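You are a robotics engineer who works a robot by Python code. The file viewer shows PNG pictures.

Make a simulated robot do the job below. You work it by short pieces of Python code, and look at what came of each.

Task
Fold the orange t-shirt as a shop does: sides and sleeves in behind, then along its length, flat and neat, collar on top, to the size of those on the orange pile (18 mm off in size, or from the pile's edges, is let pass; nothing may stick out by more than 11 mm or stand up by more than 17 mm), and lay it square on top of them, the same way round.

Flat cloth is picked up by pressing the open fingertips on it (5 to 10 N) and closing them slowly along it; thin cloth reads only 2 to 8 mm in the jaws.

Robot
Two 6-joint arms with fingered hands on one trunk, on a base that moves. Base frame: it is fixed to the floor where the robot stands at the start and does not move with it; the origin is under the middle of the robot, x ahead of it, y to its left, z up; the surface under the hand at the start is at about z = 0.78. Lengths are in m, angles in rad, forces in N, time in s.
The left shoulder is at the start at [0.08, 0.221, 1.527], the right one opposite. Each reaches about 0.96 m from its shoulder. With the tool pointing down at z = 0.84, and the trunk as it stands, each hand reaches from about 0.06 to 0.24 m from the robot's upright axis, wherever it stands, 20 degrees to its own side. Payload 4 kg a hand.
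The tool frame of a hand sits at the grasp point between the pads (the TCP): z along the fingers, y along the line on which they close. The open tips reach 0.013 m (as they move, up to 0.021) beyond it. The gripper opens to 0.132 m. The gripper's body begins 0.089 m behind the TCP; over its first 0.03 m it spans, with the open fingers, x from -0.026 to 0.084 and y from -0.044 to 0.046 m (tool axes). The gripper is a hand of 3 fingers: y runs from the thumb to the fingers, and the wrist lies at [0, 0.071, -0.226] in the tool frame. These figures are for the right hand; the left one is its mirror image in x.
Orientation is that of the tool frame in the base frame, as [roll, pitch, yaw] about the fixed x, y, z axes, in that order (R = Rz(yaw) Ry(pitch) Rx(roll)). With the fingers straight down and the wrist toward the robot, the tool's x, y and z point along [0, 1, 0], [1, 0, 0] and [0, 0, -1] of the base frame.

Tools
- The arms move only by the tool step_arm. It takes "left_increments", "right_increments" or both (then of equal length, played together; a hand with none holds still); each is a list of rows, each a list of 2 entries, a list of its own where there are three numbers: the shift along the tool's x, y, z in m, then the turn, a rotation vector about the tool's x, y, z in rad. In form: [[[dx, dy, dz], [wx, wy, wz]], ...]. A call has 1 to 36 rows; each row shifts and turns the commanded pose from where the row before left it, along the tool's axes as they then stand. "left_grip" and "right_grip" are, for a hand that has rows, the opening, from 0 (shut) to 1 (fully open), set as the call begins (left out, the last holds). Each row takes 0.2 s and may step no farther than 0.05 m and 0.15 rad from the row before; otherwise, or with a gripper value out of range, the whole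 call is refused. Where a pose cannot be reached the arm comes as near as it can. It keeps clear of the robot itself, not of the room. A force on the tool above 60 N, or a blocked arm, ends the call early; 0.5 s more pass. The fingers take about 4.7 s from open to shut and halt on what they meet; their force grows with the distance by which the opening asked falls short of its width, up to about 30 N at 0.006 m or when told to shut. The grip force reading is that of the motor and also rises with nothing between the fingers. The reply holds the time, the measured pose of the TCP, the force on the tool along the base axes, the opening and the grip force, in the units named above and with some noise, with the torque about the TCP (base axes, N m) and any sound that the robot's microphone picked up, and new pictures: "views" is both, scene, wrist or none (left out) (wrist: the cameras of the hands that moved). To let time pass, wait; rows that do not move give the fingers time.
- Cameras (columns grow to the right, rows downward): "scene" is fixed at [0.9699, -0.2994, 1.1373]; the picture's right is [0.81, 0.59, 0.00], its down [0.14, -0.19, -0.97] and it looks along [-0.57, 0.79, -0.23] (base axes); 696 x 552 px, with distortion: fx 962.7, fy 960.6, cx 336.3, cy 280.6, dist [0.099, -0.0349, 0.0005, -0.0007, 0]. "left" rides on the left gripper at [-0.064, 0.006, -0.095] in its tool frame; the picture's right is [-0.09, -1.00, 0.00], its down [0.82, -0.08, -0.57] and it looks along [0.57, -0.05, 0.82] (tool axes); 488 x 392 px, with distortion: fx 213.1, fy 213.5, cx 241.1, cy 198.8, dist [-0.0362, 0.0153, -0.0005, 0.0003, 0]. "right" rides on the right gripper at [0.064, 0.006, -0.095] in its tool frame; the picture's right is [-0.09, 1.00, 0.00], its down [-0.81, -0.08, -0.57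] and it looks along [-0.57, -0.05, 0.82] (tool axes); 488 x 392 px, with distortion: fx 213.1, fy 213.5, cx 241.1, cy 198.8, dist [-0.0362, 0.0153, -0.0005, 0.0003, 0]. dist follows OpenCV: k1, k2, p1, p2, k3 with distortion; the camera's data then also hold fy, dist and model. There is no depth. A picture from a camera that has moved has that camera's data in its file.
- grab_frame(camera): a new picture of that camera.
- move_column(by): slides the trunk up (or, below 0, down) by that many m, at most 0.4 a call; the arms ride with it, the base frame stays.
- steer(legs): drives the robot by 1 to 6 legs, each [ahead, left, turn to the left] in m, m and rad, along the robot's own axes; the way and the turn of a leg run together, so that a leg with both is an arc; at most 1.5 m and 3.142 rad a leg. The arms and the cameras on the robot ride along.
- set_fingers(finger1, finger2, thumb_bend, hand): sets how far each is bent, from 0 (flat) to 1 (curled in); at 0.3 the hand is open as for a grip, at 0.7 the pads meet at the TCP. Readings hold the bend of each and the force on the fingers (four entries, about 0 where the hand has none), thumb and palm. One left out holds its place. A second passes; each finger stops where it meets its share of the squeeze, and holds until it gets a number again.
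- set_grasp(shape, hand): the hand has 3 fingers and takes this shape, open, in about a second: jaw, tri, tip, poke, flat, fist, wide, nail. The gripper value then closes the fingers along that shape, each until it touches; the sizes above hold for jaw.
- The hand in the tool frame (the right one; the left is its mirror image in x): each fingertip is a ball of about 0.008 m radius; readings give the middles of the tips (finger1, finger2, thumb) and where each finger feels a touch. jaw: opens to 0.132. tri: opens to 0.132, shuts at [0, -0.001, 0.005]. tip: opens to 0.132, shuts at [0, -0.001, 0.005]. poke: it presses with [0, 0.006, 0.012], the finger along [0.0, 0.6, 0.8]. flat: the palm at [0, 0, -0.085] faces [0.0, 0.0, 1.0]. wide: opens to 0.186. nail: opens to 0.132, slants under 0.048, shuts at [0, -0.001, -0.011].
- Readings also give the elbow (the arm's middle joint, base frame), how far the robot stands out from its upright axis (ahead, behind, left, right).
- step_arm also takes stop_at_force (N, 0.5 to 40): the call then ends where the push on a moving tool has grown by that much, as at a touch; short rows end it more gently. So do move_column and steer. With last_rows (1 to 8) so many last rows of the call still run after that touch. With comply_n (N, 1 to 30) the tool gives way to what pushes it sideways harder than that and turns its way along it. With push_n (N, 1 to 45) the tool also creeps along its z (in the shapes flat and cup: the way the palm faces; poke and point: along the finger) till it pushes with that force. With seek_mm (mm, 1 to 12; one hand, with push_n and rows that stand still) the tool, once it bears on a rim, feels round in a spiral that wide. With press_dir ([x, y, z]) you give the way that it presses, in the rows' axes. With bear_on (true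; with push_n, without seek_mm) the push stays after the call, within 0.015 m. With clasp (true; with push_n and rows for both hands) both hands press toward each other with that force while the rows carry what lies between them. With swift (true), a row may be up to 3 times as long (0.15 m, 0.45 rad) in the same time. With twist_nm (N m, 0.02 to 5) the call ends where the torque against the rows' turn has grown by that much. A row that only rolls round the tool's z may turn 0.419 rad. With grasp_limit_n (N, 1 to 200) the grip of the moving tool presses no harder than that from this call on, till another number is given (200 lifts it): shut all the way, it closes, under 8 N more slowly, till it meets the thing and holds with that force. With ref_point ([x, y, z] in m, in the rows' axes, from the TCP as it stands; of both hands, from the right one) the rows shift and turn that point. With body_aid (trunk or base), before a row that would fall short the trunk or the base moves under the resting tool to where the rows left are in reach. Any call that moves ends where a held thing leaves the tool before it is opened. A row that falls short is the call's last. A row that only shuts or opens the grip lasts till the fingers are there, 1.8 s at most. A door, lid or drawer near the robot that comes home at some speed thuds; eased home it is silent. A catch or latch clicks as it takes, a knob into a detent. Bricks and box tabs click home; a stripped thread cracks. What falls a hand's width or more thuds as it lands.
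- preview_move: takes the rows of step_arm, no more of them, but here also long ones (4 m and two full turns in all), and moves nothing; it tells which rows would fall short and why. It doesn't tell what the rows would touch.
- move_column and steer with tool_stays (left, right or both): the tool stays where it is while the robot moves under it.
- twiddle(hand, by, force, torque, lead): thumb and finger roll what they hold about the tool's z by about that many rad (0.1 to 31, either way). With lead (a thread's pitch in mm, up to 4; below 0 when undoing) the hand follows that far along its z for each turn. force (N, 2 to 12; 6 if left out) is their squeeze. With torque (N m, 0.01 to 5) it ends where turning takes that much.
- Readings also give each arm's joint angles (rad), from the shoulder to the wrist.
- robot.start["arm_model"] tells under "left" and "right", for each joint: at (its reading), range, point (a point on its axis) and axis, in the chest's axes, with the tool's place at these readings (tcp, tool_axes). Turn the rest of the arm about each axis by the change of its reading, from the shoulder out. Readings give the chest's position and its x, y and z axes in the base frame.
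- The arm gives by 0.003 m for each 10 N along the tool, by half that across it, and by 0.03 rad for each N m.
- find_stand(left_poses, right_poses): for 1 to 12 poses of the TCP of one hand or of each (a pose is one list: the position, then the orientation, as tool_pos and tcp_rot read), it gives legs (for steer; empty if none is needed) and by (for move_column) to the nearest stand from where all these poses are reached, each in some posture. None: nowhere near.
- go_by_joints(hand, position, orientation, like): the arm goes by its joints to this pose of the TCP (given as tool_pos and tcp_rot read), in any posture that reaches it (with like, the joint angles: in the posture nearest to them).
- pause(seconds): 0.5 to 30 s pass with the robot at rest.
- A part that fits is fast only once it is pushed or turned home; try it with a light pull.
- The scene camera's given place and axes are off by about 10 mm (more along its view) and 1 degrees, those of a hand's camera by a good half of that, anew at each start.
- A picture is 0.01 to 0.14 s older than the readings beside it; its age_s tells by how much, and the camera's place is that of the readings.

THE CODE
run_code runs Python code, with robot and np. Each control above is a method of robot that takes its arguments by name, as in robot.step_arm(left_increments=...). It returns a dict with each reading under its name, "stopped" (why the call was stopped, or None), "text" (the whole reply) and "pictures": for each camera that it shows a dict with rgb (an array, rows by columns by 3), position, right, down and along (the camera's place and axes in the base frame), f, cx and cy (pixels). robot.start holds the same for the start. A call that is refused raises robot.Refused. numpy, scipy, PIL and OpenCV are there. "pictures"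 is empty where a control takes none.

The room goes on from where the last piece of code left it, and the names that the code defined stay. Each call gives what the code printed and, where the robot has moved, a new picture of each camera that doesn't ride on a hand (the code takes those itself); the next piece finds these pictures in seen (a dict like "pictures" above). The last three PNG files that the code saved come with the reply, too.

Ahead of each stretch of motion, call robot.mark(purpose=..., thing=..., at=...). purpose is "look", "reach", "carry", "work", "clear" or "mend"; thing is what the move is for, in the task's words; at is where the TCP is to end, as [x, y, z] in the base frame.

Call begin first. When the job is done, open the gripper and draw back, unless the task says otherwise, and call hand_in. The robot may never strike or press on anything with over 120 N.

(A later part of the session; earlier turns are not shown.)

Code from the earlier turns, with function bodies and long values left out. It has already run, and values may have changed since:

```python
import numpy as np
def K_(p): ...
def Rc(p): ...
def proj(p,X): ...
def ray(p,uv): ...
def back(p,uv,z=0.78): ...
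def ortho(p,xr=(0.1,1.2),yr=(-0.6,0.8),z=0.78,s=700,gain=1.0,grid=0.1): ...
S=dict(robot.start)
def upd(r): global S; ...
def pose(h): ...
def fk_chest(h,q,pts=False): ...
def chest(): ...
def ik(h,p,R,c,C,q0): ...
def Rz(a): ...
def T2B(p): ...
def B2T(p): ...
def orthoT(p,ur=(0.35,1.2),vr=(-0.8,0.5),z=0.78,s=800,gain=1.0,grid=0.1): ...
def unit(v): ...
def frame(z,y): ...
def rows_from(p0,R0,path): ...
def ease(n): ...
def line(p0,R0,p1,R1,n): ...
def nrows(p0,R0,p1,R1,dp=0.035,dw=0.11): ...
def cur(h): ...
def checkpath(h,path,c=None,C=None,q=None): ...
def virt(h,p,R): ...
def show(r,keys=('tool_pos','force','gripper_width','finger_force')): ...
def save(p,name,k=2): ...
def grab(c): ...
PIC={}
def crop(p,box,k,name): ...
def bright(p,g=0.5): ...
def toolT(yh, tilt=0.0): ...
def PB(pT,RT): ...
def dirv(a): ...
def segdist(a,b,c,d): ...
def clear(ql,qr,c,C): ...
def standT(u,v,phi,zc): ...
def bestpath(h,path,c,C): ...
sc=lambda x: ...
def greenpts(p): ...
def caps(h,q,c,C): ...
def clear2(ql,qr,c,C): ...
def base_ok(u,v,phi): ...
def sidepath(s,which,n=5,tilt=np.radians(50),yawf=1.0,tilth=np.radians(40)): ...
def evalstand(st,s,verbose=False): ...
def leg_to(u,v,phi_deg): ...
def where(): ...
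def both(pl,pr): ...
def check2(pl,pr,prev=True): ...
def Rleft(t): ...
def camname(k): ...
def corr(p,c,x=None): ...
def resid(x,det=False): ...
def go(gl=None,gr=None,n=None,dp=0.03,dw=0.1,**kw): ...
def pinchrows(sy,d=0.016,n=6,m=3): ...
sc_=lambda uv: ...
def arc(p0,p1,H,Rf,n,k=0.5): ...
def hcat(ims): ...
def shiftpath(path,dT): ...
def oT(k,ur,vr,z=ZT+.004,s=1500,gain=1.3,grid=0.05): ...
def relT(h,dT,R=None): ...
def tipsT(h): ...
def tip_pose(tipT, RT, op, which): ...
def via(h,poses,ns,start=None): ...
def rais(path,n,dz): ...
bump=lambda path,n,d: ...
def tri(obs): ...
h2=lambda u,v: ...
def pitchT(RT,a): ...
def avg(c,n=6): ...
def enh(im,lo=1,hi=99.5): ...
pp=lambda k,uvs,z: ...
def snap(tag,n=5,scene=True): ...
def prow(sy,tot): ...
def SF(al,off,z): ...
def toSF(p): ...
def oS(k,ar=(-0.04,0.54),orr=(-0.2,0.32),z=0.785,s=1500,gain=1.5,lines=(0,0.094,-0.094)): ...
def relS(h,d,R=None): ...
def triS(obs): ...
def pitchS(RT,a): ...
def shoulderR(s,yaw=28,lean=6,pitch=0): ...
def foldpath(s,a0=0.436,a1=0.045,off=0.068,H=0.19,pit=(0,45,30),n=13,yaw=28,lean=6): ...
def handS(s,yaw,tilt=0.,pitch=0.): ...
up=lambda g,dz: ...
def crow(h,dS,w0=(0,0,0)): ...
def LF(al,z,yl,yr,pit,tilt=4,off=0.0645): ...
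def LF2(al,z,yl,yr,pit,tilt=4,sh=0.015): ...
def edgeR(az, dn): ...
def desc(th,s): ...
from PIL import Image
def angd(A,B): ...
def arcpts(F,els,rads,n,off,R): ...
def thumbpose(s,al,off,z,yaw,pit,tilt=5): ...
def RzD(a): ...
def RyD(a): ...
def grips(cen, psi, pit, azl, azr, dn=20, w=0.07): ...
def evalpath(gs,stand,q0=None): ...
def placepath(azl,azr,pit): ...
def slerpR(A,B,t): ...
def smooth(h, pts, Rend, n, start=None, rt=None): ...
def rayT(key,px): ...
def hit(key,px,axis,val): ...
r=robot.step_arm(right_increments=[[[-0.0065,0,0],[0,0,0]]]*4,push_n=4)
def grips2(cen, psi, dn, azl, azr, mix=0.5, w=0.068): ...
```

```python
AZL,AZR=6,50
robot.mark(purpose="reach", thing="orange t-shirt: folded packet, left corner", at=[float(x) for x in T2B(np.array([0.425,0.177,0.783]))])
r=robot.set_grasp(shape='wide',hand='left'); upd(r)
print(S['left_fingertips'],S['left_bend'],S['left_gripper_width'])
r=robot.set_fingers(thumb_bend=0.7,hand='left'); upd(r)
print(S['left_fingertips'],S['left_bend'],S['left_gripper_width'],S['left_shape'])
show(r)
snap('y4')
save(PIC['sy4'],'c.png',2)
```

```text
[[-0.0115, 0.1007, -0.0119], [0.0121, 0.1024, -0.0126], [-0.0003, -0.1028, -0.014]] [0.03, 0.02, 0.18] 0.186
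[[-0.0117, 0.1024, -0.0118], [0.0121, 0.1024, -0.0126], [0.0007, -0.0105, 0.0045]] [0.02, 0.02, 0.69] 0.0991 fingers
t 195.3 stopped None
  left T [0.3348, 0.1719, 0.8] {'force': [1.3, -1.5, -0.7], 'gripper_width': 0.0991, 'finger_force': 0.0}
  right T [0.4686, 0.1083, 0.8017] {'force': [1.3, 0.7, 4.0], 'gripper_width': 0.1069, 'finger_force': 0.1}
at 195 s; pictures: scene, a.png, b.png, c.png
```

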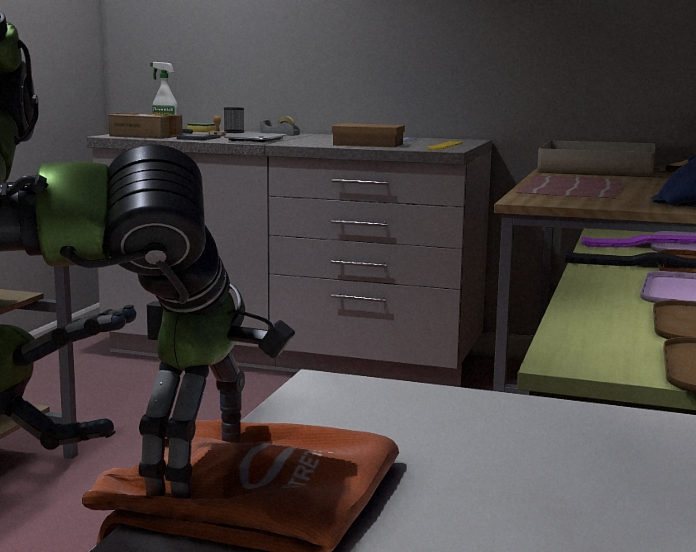

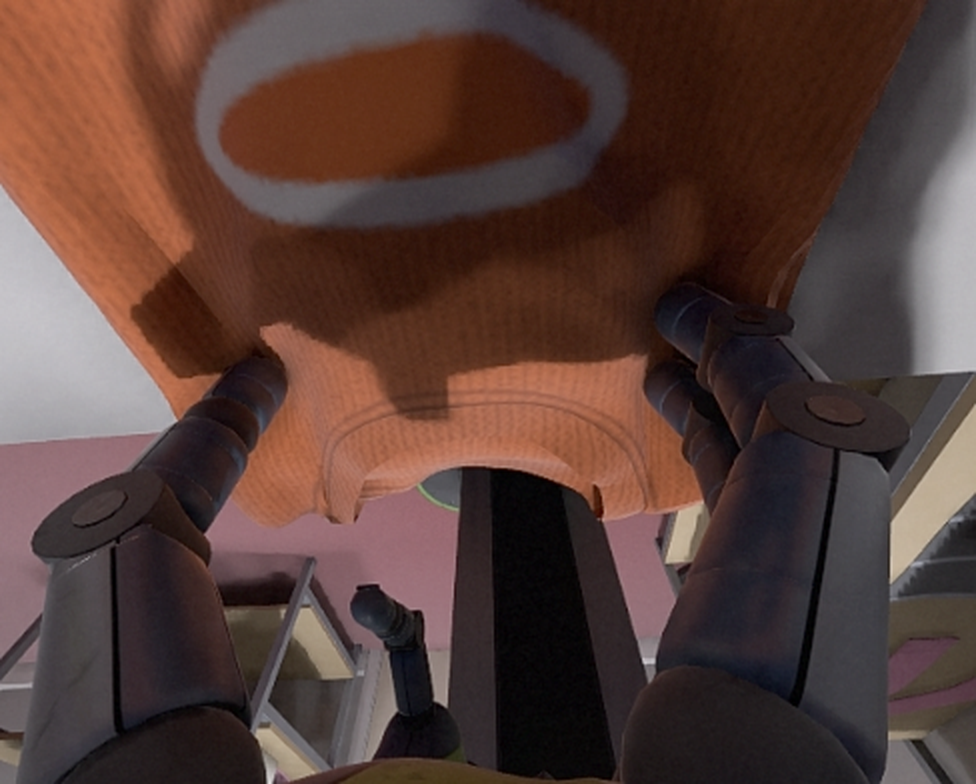

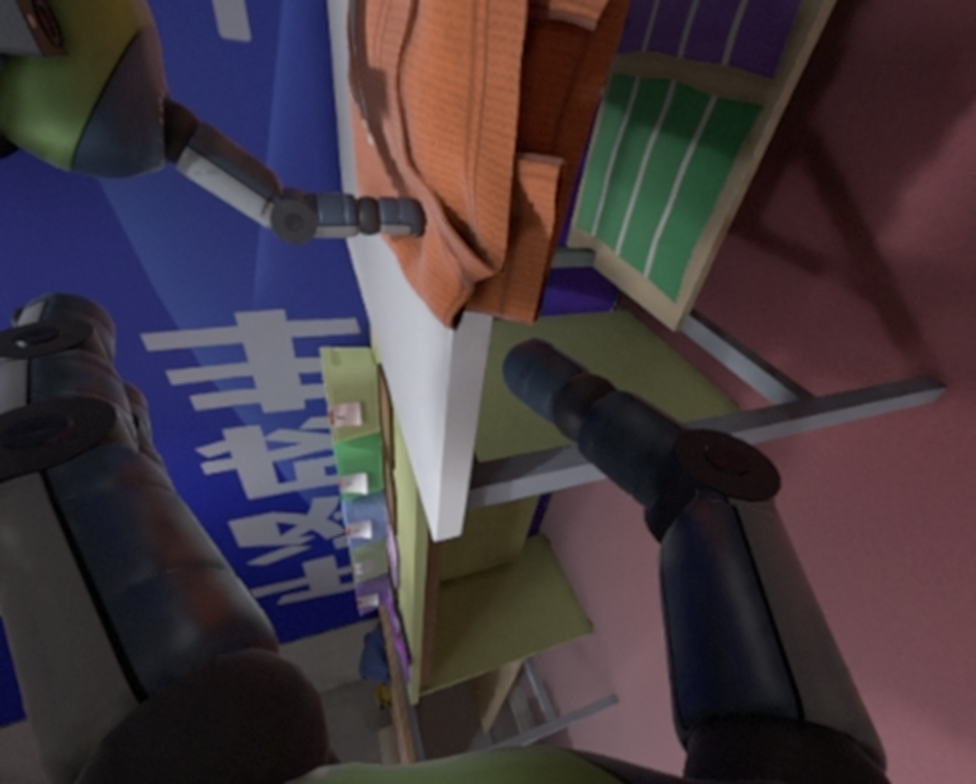

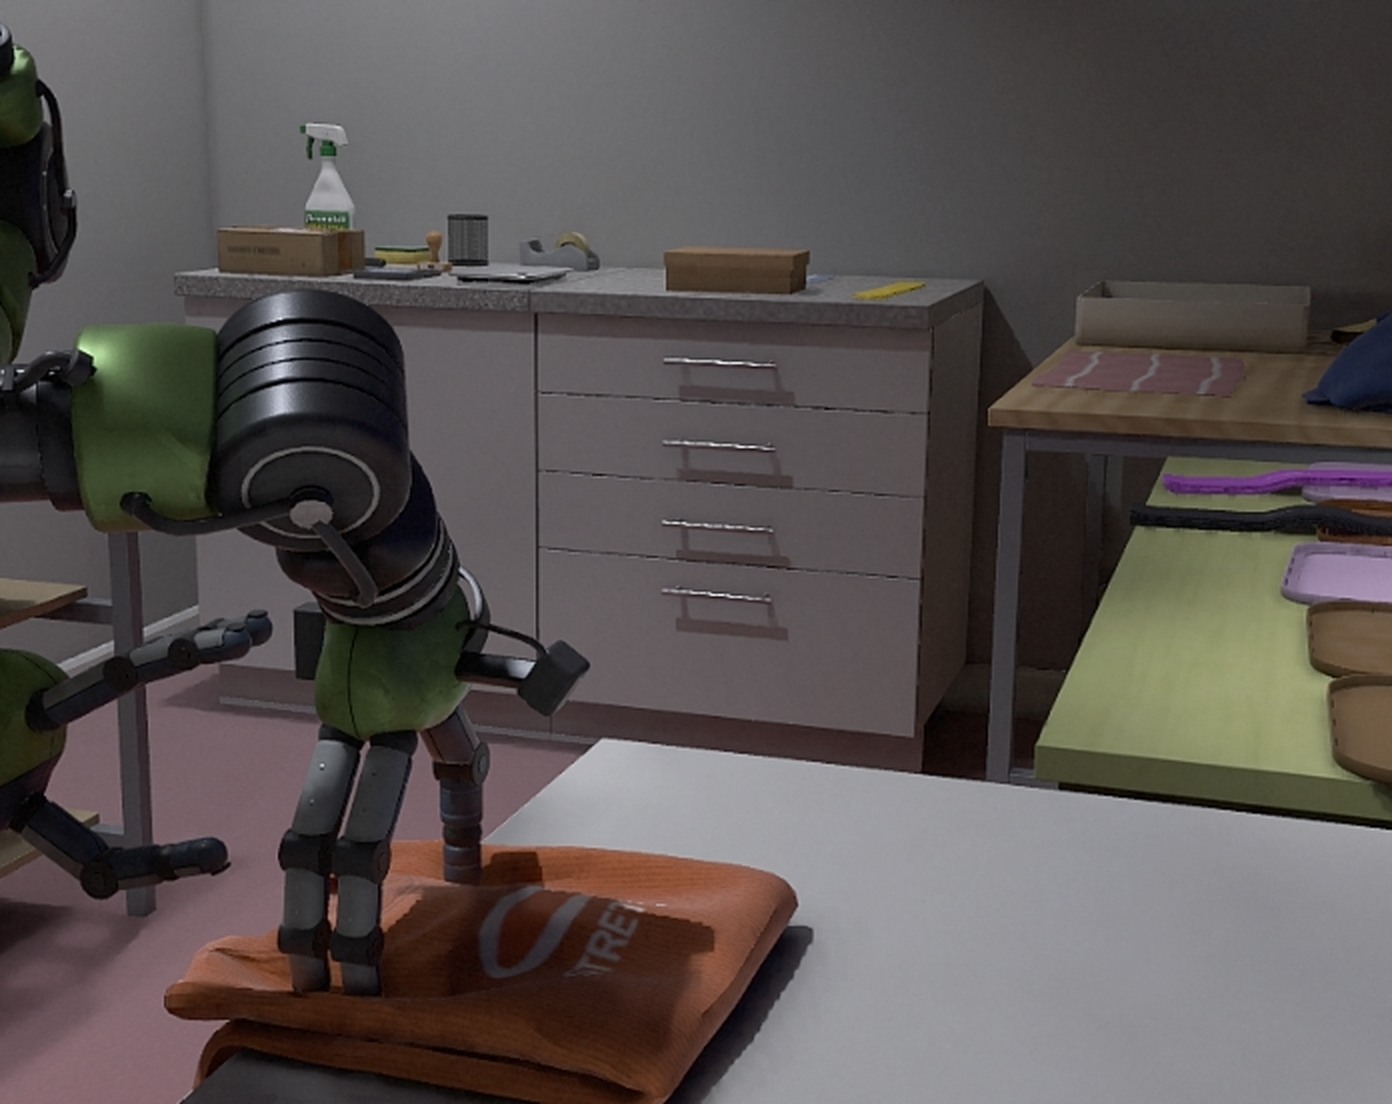

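```python
def thumbat(h,tipT,RT):
    t=np.array(S[h+'_fingertips'][2]); return PB(np.array(tipT)-RT@t,RT)
RLg=edgeR(AZL,-12)
wl=[thumbat('left',(0.365,0.175,0.735),edgeR(AZL,2)),thumbat('left',(0.40,0.177,0.716),RLg),thumbat('left',(0.432,0.177,0.718),RLg),thumbat('left',(0.442,0.177,0.736),RLg)]
pl=via('left',wl,[4,3,3,2]); pr=line(*cur('right'),*cur('right'),len(pl))
check2(pl,pr)
```

```text
err 0.0 0.0 margin 0.6 0.7 clear [0.09 0.09 0.09 0.09 0.08 0.08 0.08 0.07 0.06 0.06 0.05 0.04]
end q [-0.89 -0.14  0.88 -1.62 -0.83  2.27] [-0.45  0.12  1.48  0.63 -1.31  1.95]
every row is in reach
left fingertips at the last pose, as now bent (base frame): [[0.327, 0.287, 0.842], [0.316, 0.309, 0.842], [0.357, 0.315, 0.736]]
right fingertips at the last pose, as now bent (base frame): [[0.436, 0.207, 0.795], [0.414, 0.199, 0.795], [0.384, 0.318, 0.795]]
at 195 s; pictures: scene
```

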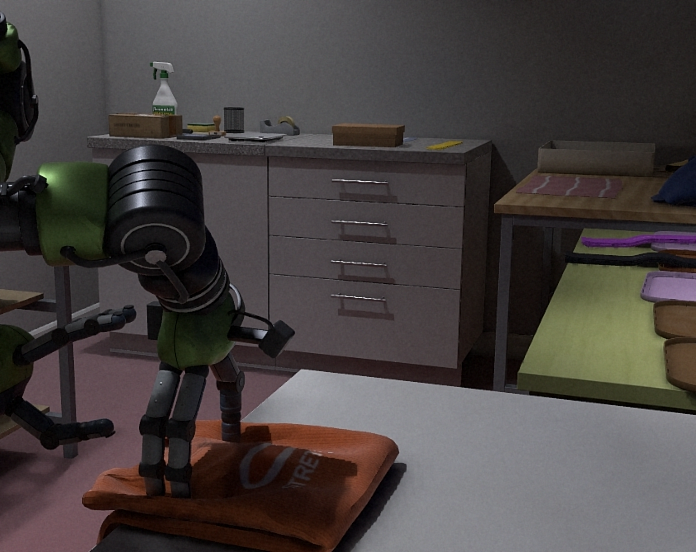

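```python
def one(h,path):
    o='right' if h=='left' else 'left'
    still=line(*cur(o),*cur(o),len(path))
    d=both(path,still) if h=='left' else both(still,path)
    return {h+'_increments':d[h+'_increments']}
r=robot.step_arm(**one('left',pl[:7])); upd(r); show(r)
print(np.round(tipsT('left'),4))
snap('y5')
Image.fromarray(bright(PIC['ly5'],0.7)['rgb']).resize((488*3,392*3),Image.BICUBIC).rotate(-90,expand=True).save('b.png')
```

```text
t 197.4 stopped None
  left T [0.394, 0.1752, 0.7253] {'force': [0.3, -2.6, -1.0], 'gripper_width': 0.0982, 'finger_force': 0.1}
  right T [0.4681, 0.1079, 0.8015] {'force': [0.8, 0.5, 3.9], 'gripper_width': 0.0939, 'finger_force': 0.2}
[[0.3623 0.1602 0.8229]
 [0.359  0.1837 0.8227]
 [0.4005 0.1766 0.716 ]]
at 197 s; pictures: scene, a.png, b.png
```

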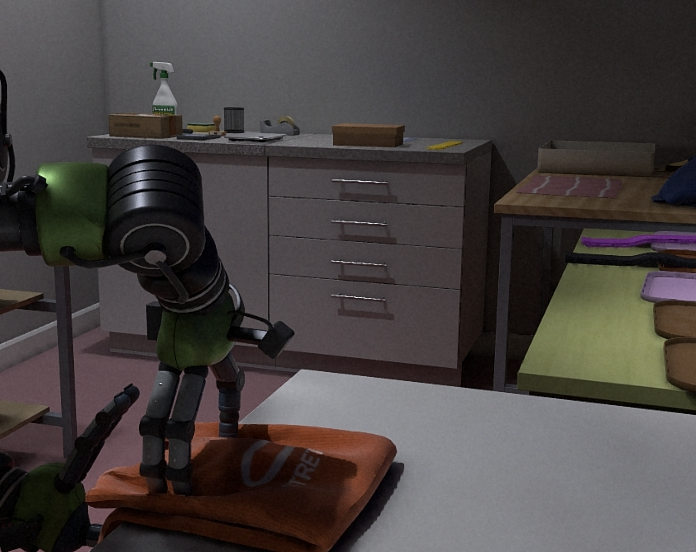

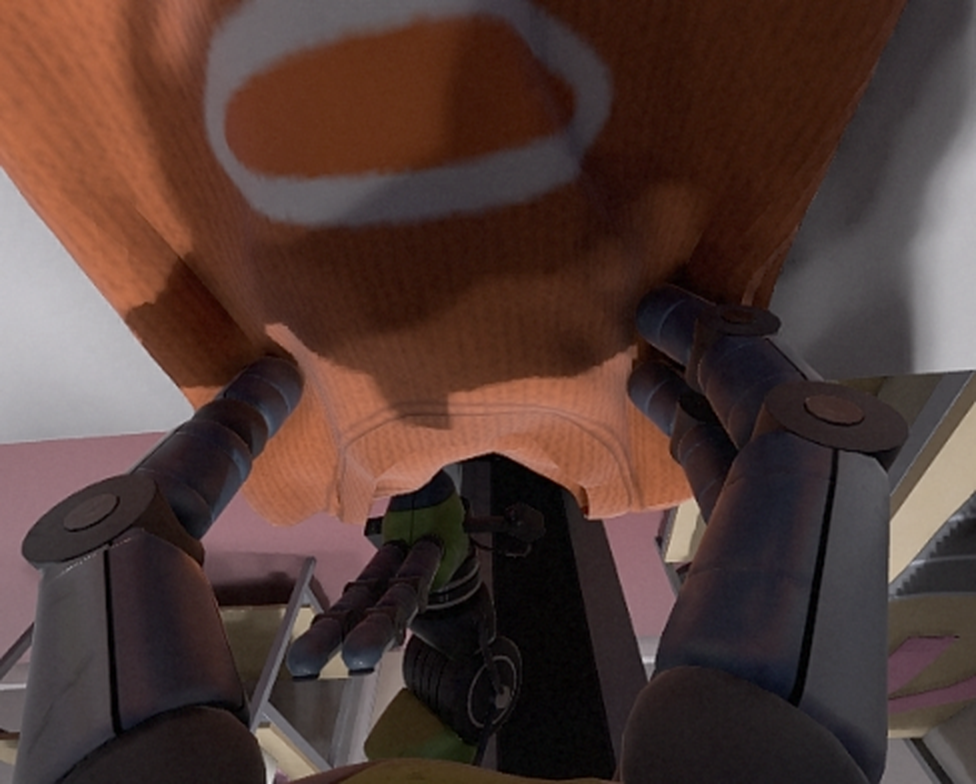

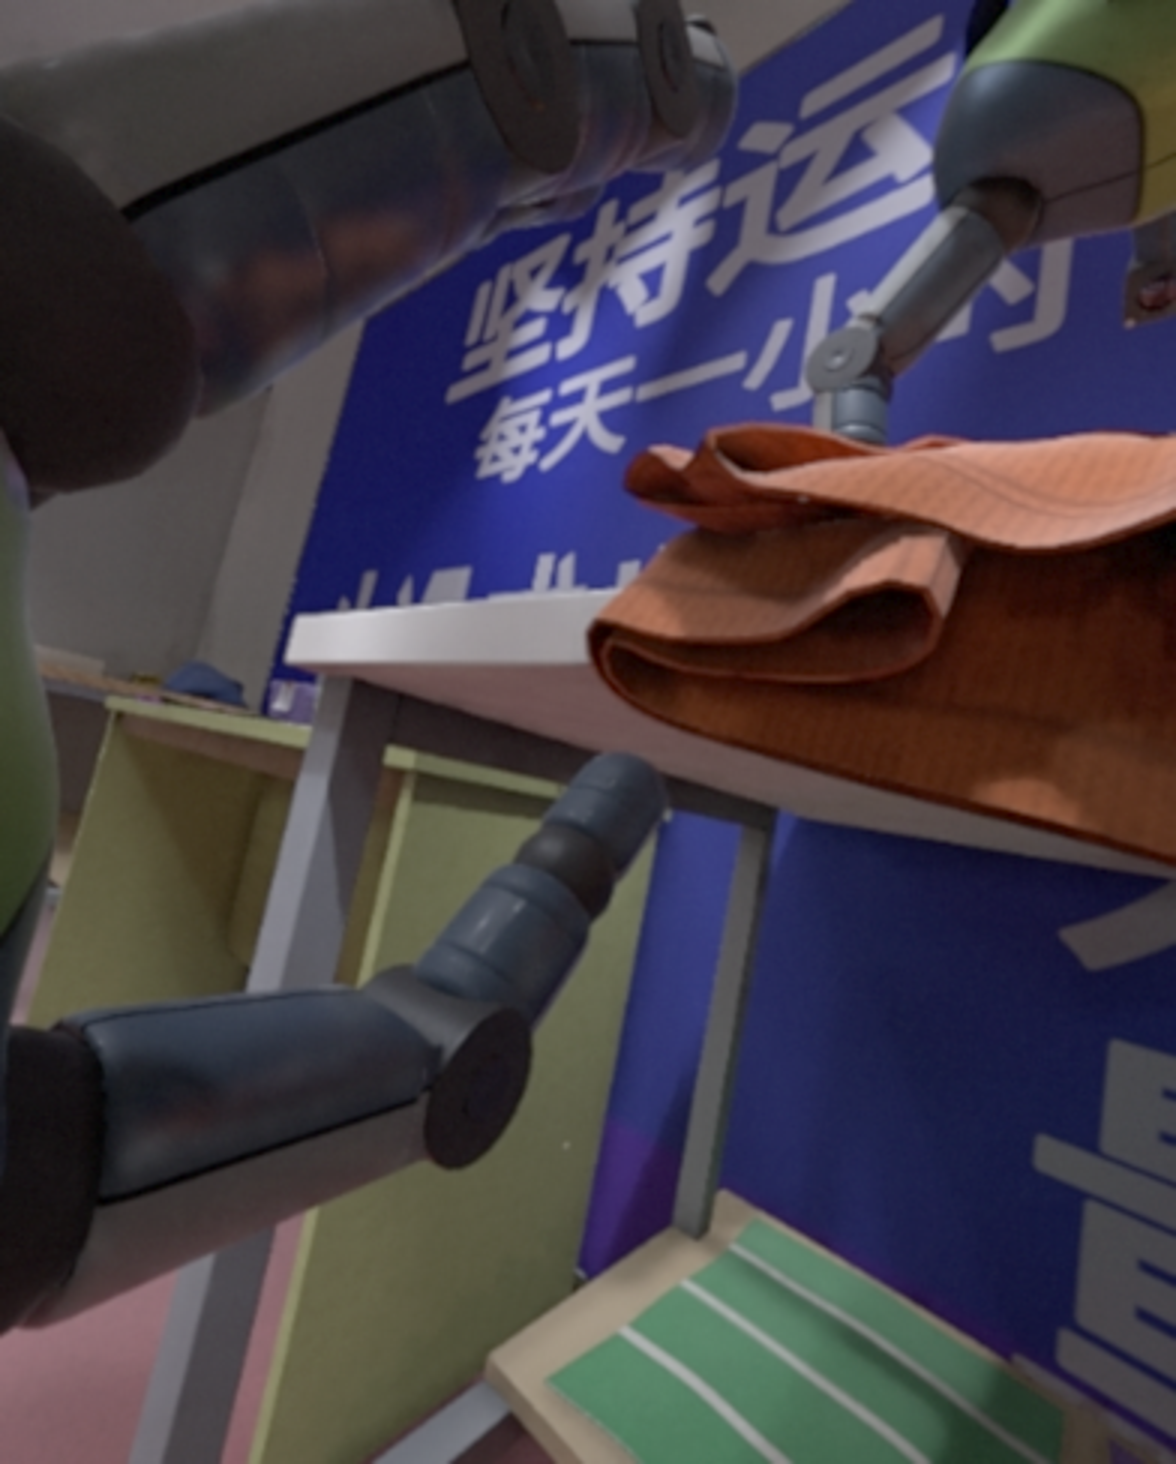

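```python
print(S['right_fingertips'],S['right_bend'],S['right_finger forces'],np.round(tipsT('right'),4),S['chest position'])
def unrot(x,y): return (y/3, 392-x/3)
print(tri([('ly3',(280,80)),('ly5',unrot(935,600))]))
print(tri([('ly3',(267,161)),('ly5',unrot(590,640))]))
for px in ((640,712),(760,752),(900,790),(1100,845)):
    print(px,[hit('ly5',unrot(*px),0,u).tolist() for u in (0.41,0.42,0.43,0.44)])
print([hit('ly5',unrot(*px),0,0.44).tolist() for px in ((295,617),(288,665),(580,592),(580,663))])
```

```text
[[0.011, 0.0558, 0.005], [-0.0122, 0.0557, 0.0054], [-0.0005, -0.057, 0.0026]] [0.41, 0.41, 0.43] [0.0, 0.1, 0.0, 0.0, 0.1, 0.0] [[0.479  0.0521 0.797 ]
 [0.4558 0.0522 0.7966]
 [0.4677 0.1649 0.7984]] [-0.0168, 0.0735, 1.4219]
(array([0.4039, 0.1295, 0.7554]), [0.0018, 0.0018])
(array([0.4061, 0.2002, 0.7509]), [0.0011, 0.0011])
(640, 712) [[0.41, 0.184, 0.736], [0.42, 0.191, 0.738], [0.43, 0.199, 0.74], [0.44, 0.206, 0.742]]
(760, 752) [[0.41, 0.155, 0.73], [0.42, 0.16, 0.731], [0.43, 0.165, 0.733], [0.44, 0.169, 0.734]]
(900, 790) [[0.41, 0.131, 0.726], [0.42, 0.133, 0.727], [0.43, 0.136, 0.728], [0.44, 0.138, 0.729]]
(1100, 845) [[0.41, 0.105, 0.722], [0.42, 0.105, 0.723], [0.43, 0.105, 0.723], [0.44, 0.106, 0.724]]
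[[0.44, 0.435, 0.78], [0.44, 0.428, 0.754], [0.44, 0.237, 0.779], [0.44, 0.231, 0.756]]
at 197 s; pictures: none, as the robot has not moved
```

```python
wl=[thumbat('left',p,RLg) for p in ((0.432,0.177,0.718),(0.440,0.177,0.736),(0.431,0.177,0.746),(0.428,0.177,0.758),(0.428,0.177,0.773))]
pl=via('left',wl,[3,2,2,2,3]); pr=line(*cur('right'),*cur('right'),len(pl))
d=both(pl,pr); d['right_increments']=[[[0,0,0],[0,0,0]]]*len(pl)
r=robot.step_arm(**d,right_grip=0.83); upd(r); show(r)
print(np.round(tipsT('left'),4),np.round(tipsT('right'),4))
snap('y6')
Image.fromarray(bright(PIC['ly6'],0.7)['rgb']).resize((488*3,392*3),Image.BICUBIC).rotate(-90,expand=True).save('b.png')
```

```text
t 200.3 stopped None
  left T [0.4215, 0.1757, 0.7823] {'force': [0.7, -2.3, -1.5], 'gripper_width': 0.0982, 'finger_force': 0.1}
  right T [0.4681, 0.1077, 0.8016] {'force': [0.7, -0.2, 3.8], 'gripper_width': 0.088, 'finger_force': 0.8}
[[0.3902 0.1603 0.88  ]
 [0.387  0.1839 0.88  ]
 [0.428  0.1771 0.773 ]] [[0.4801 0.0559 0.7961]
 [0.4556 0.056  0.7975]
 [0.4684 0.1597 0.7979]]
at 201 s; pictures: scene, a.png, b.png
```

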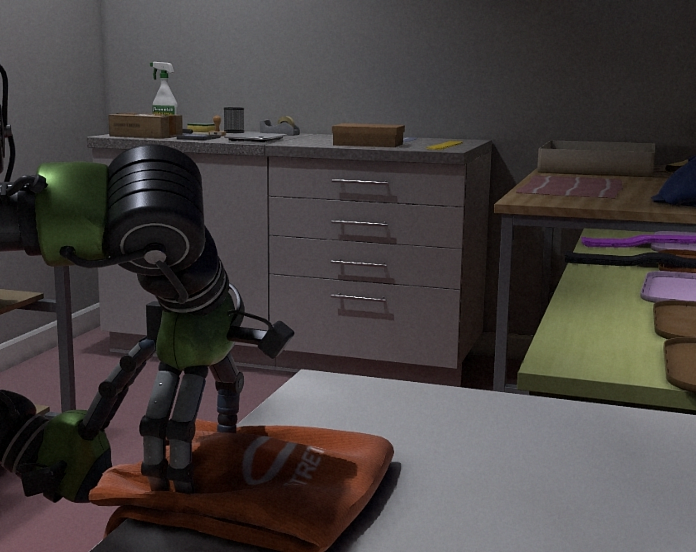

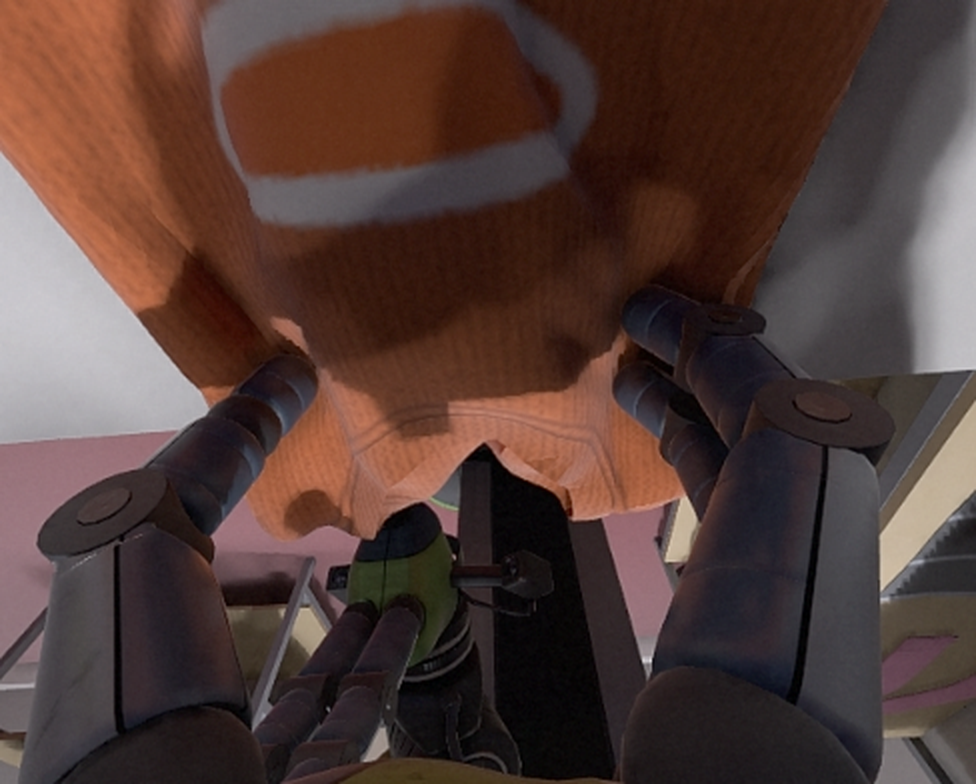

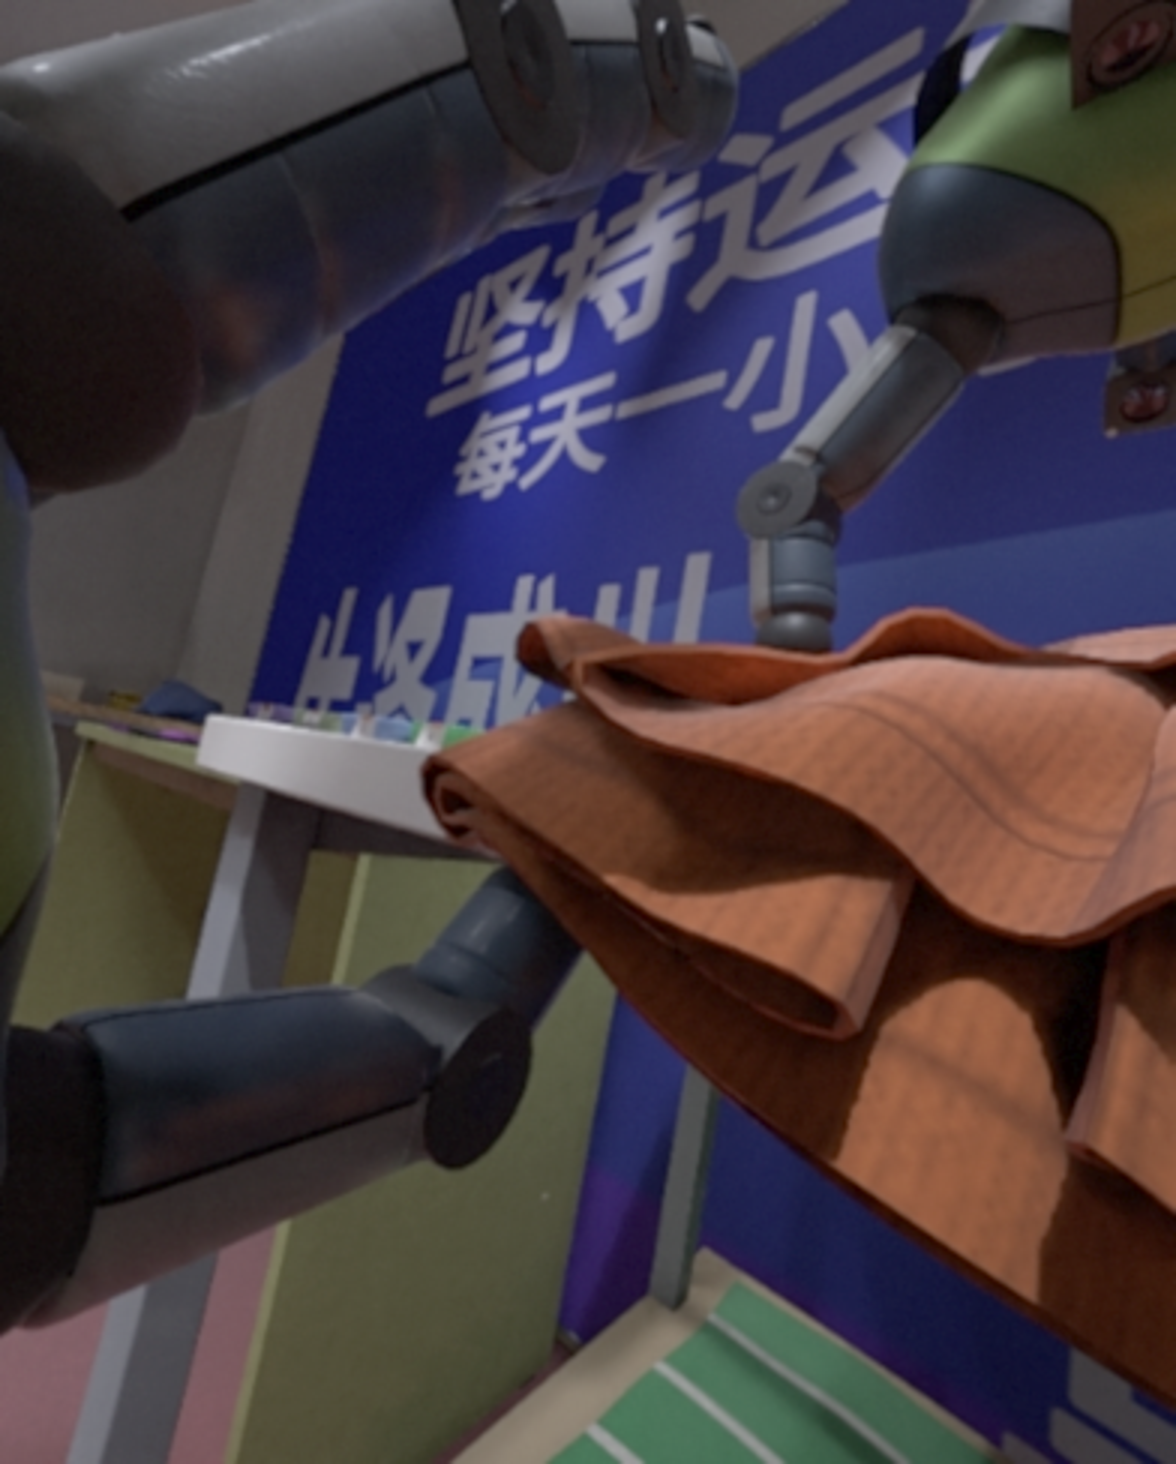

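```python
robot.mark(purpose="mend", thing="orange t-shirt: spread the packet's collar end", at=[float(x) for x in cur('right')[0]])
r=robot.step_arm(right_increments=[[[0,0,-0.0005],[0,0,0]]]+[[[0,0,0],[0,0,0]]]*3,right_grip=0.9); upd(r); show(r)
print(S['right_fingertips'],S['right_bend'],S['right_finger forces'],np.round(tipsT('right'),4))
snap('y7',n=2)
Image.fromarray(bright(PIC['ly7'],0.7)['rgb']).resize((488*3,392*3),Image.BICUBIC).rotate(-90,expand=True).save('b.png')
```

```text
t 202.7 stopped None
  left T [0.4215, 0.1758, 0.7823] {'force': [0.8, -2.3, -1.4], 'gripper_width': 0.0982, 'finger_force': 0.1}
  right T [0.4684, 0.108, 0.8019] {'force': [0.4, -0.1, 4.2], 'gripper_width': 0.0955, 'finger_force': 2.2}
[[0.0121, 0.0549, 0.0059], [-0.0122, 0.0537, 0.0054], [0.0001, -0.0525, 0.0055]] [0.42, 0.42, 0.41] [0.0, 0.0, 0.0, 0.0, 0.0, 0.1] [[0.4804 0.053  0.7965]
 [0.4561 0.0543 0.7969]
 [0.4686 0.1605 0.7959]]
at 204 s; pictures: scene, a.png, b.png
```

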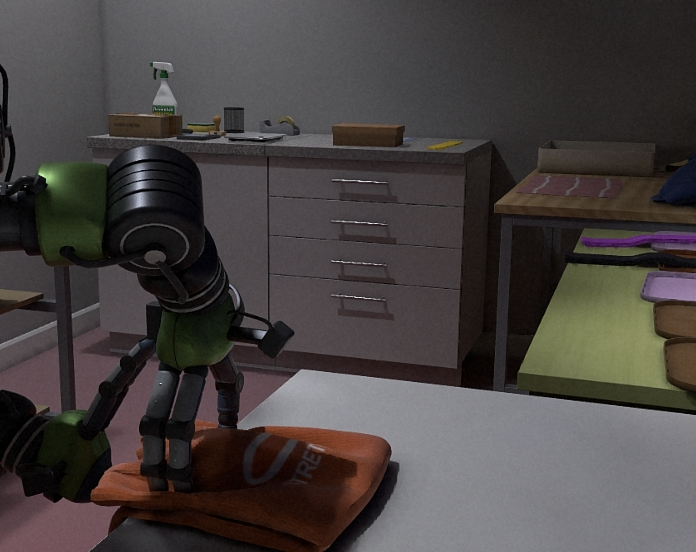

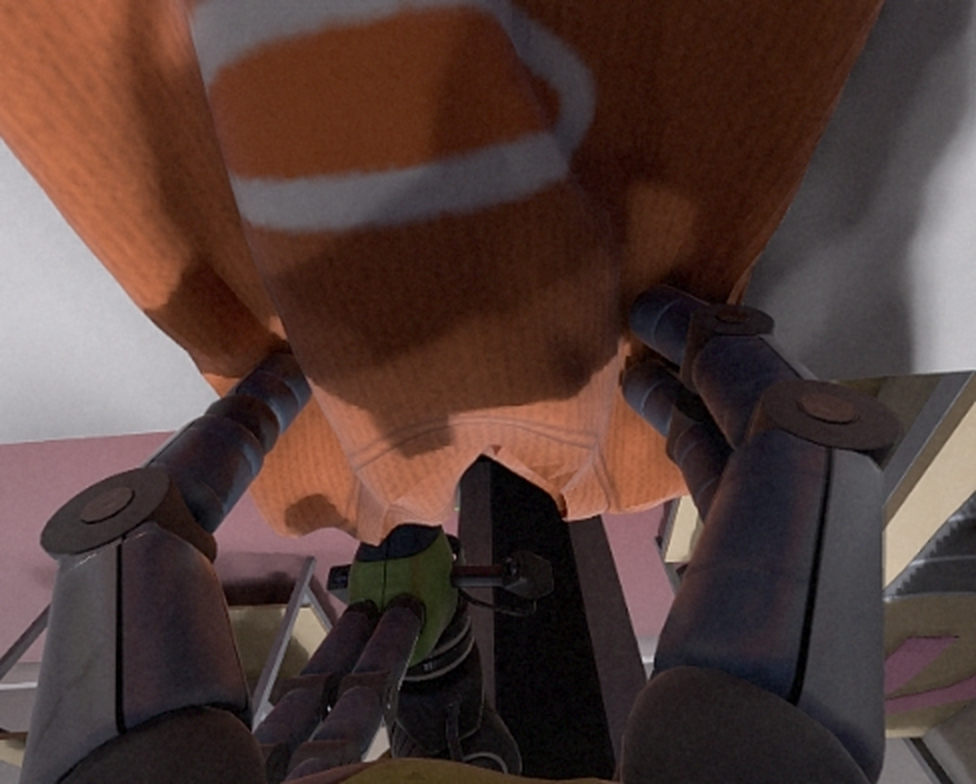

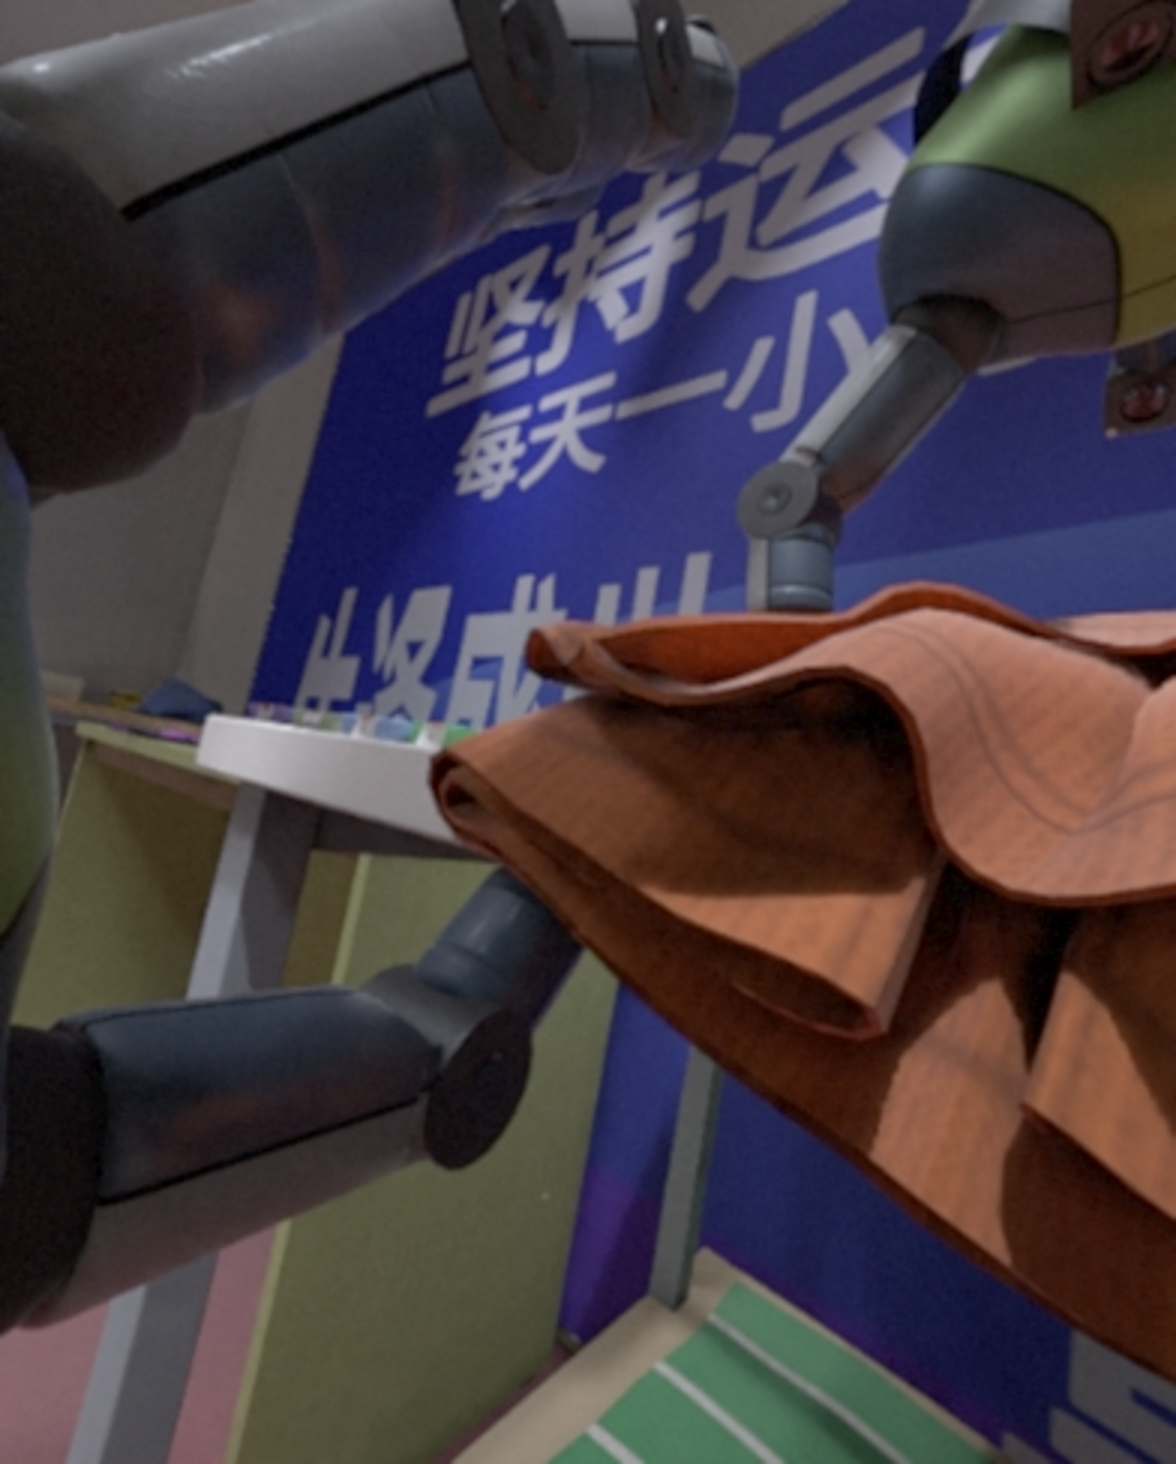

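```python
r=robot.step_arm(right_increments=[[[0,0,-0.0015],[0,0,0]]]*2+[[[0,0,0],[0,0,0]]]*2,right_grip=0.95); upd(r); show(r)
print(S['right_fingertips'],S['right_bend'],S['right_finger forces'],np.round(tipsT('right'),4))
snap('y8',n=2)
Image.fromarray(bright(PIC['ly8'],0.7)['rgb']).resize((488*3,392*3),Image.BICUBIC).rotate(-90,expand=True).save('b.png')
```

```text
t 205.1 stopped None
  left T [0.4212, 0.1759, 0.7825] {'force': [0.6, -2.3, -1.4], 'gripper_width': 0.0982, 'finger_force': 0.0}
  right T [0.4686, 0.1085, 0.8047] {'force': [-0.3, -0.5, 5.7], 'gripper_width': 0.1262, 'finger_force': 21.3}
[[0.012, 0.0593, 0.0091], [-0.012, 0.0585, 0.009], [-0.0002, -0.0572, 0.0095]] [0.38, 0.38, 0.32] [0.0, 0.0, 0.0, 0.0, 0.0, 0.0] [[0.4805 0.0491 0.796 ]
 [0.4565 0.05   0.796 ]
 [0.4685 0.1656 0.7949]]
at 207 s; pictures: scene, a.png, b.png
```

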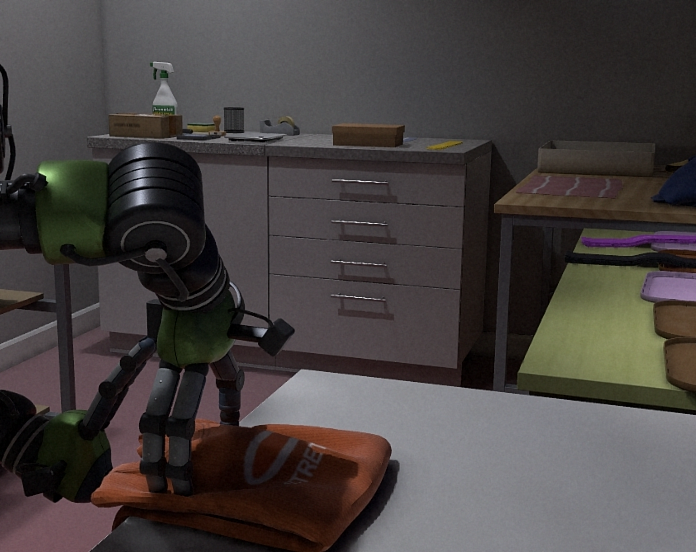

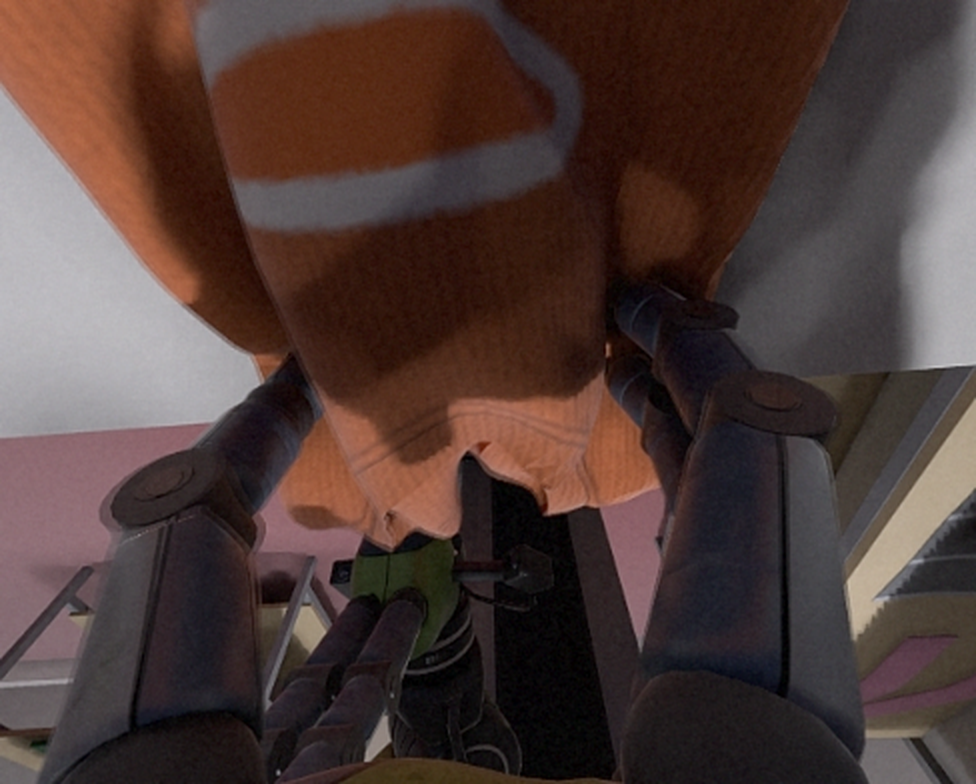

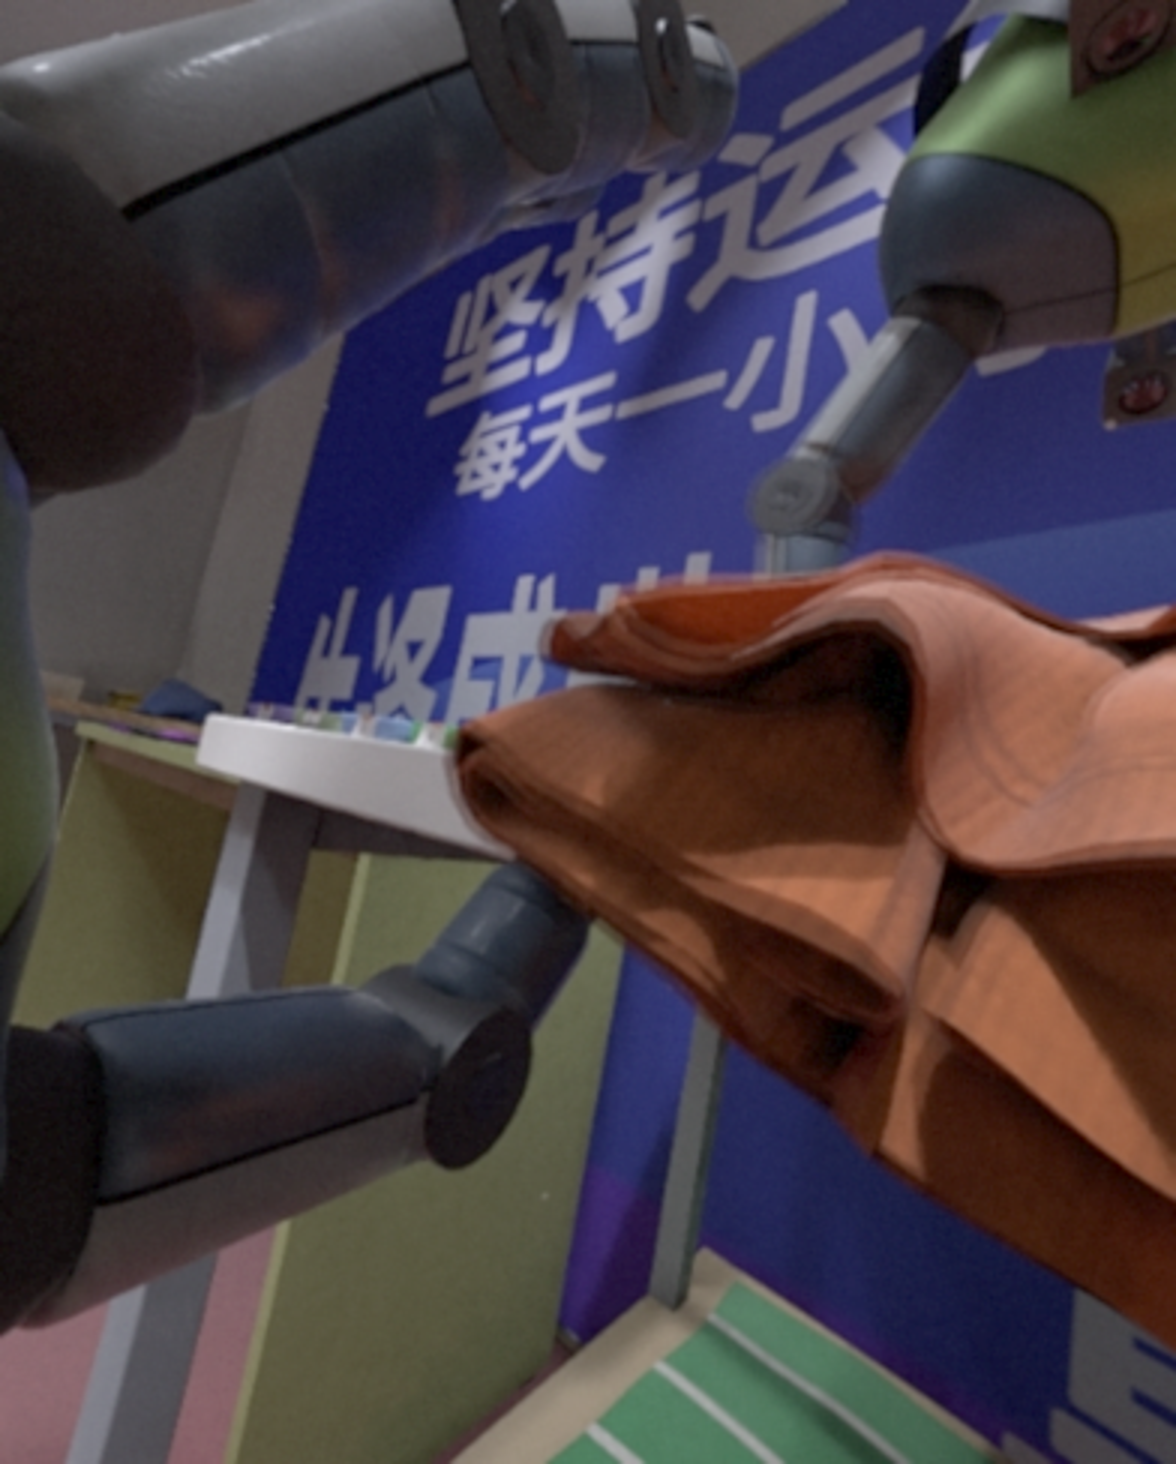

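```python
r=robot.step_arm(right_increments=[[[0,0,-0.02],[0,0,0]],[[0,0,-0.02],[0,0,0]],[[0,0,-0.01],[0,0,0]]]); upd(r); show(r)
print(S['right_fingertips'],S['right_bend'],S['right_finger forces'],np.round(tipsT('right'),4))
snap('y9',n=3)
Image.fromarray(bright(PIC['ly9'],0.7)['rgb']).resize((488*3,392*3),Image.BICUBIC).rotate(-90,expand=True).save('b.png')
crop(bright(PIC['sy9'],0.7),(30,380,420,552),4,'c.png')
```

```text
t 207.7 stopped None
  left T [0.4215, 0.1759, 0.7823] {'force': [0.7, -2.3, -1.3], 'gripper_width': 0.0982, 'finger_force': 0.1}
  right T [0.468, 0.1084, 0.8528] {'force': [0.3, 0.6, -0.8], 'gripper_width': 0.1247, 'finger_force': 0.0}
[[0.0119, 0.0722, 0.0051], [-0.0126, 0.0699, 0.0048], [-0.0006, -0.072, 0.004]] [0.32, 0.32, 0.32] [0.0, 0.0, 0.1, 0.0, 0.0, 0.1] [[0.4798 0.0361 0.8481]
 [0.4553 0.0385 0.8484]
 [0.4676 0.1804 0.8484]]
at 210 s; pictures: scene, a.png, b.png, c.png
```

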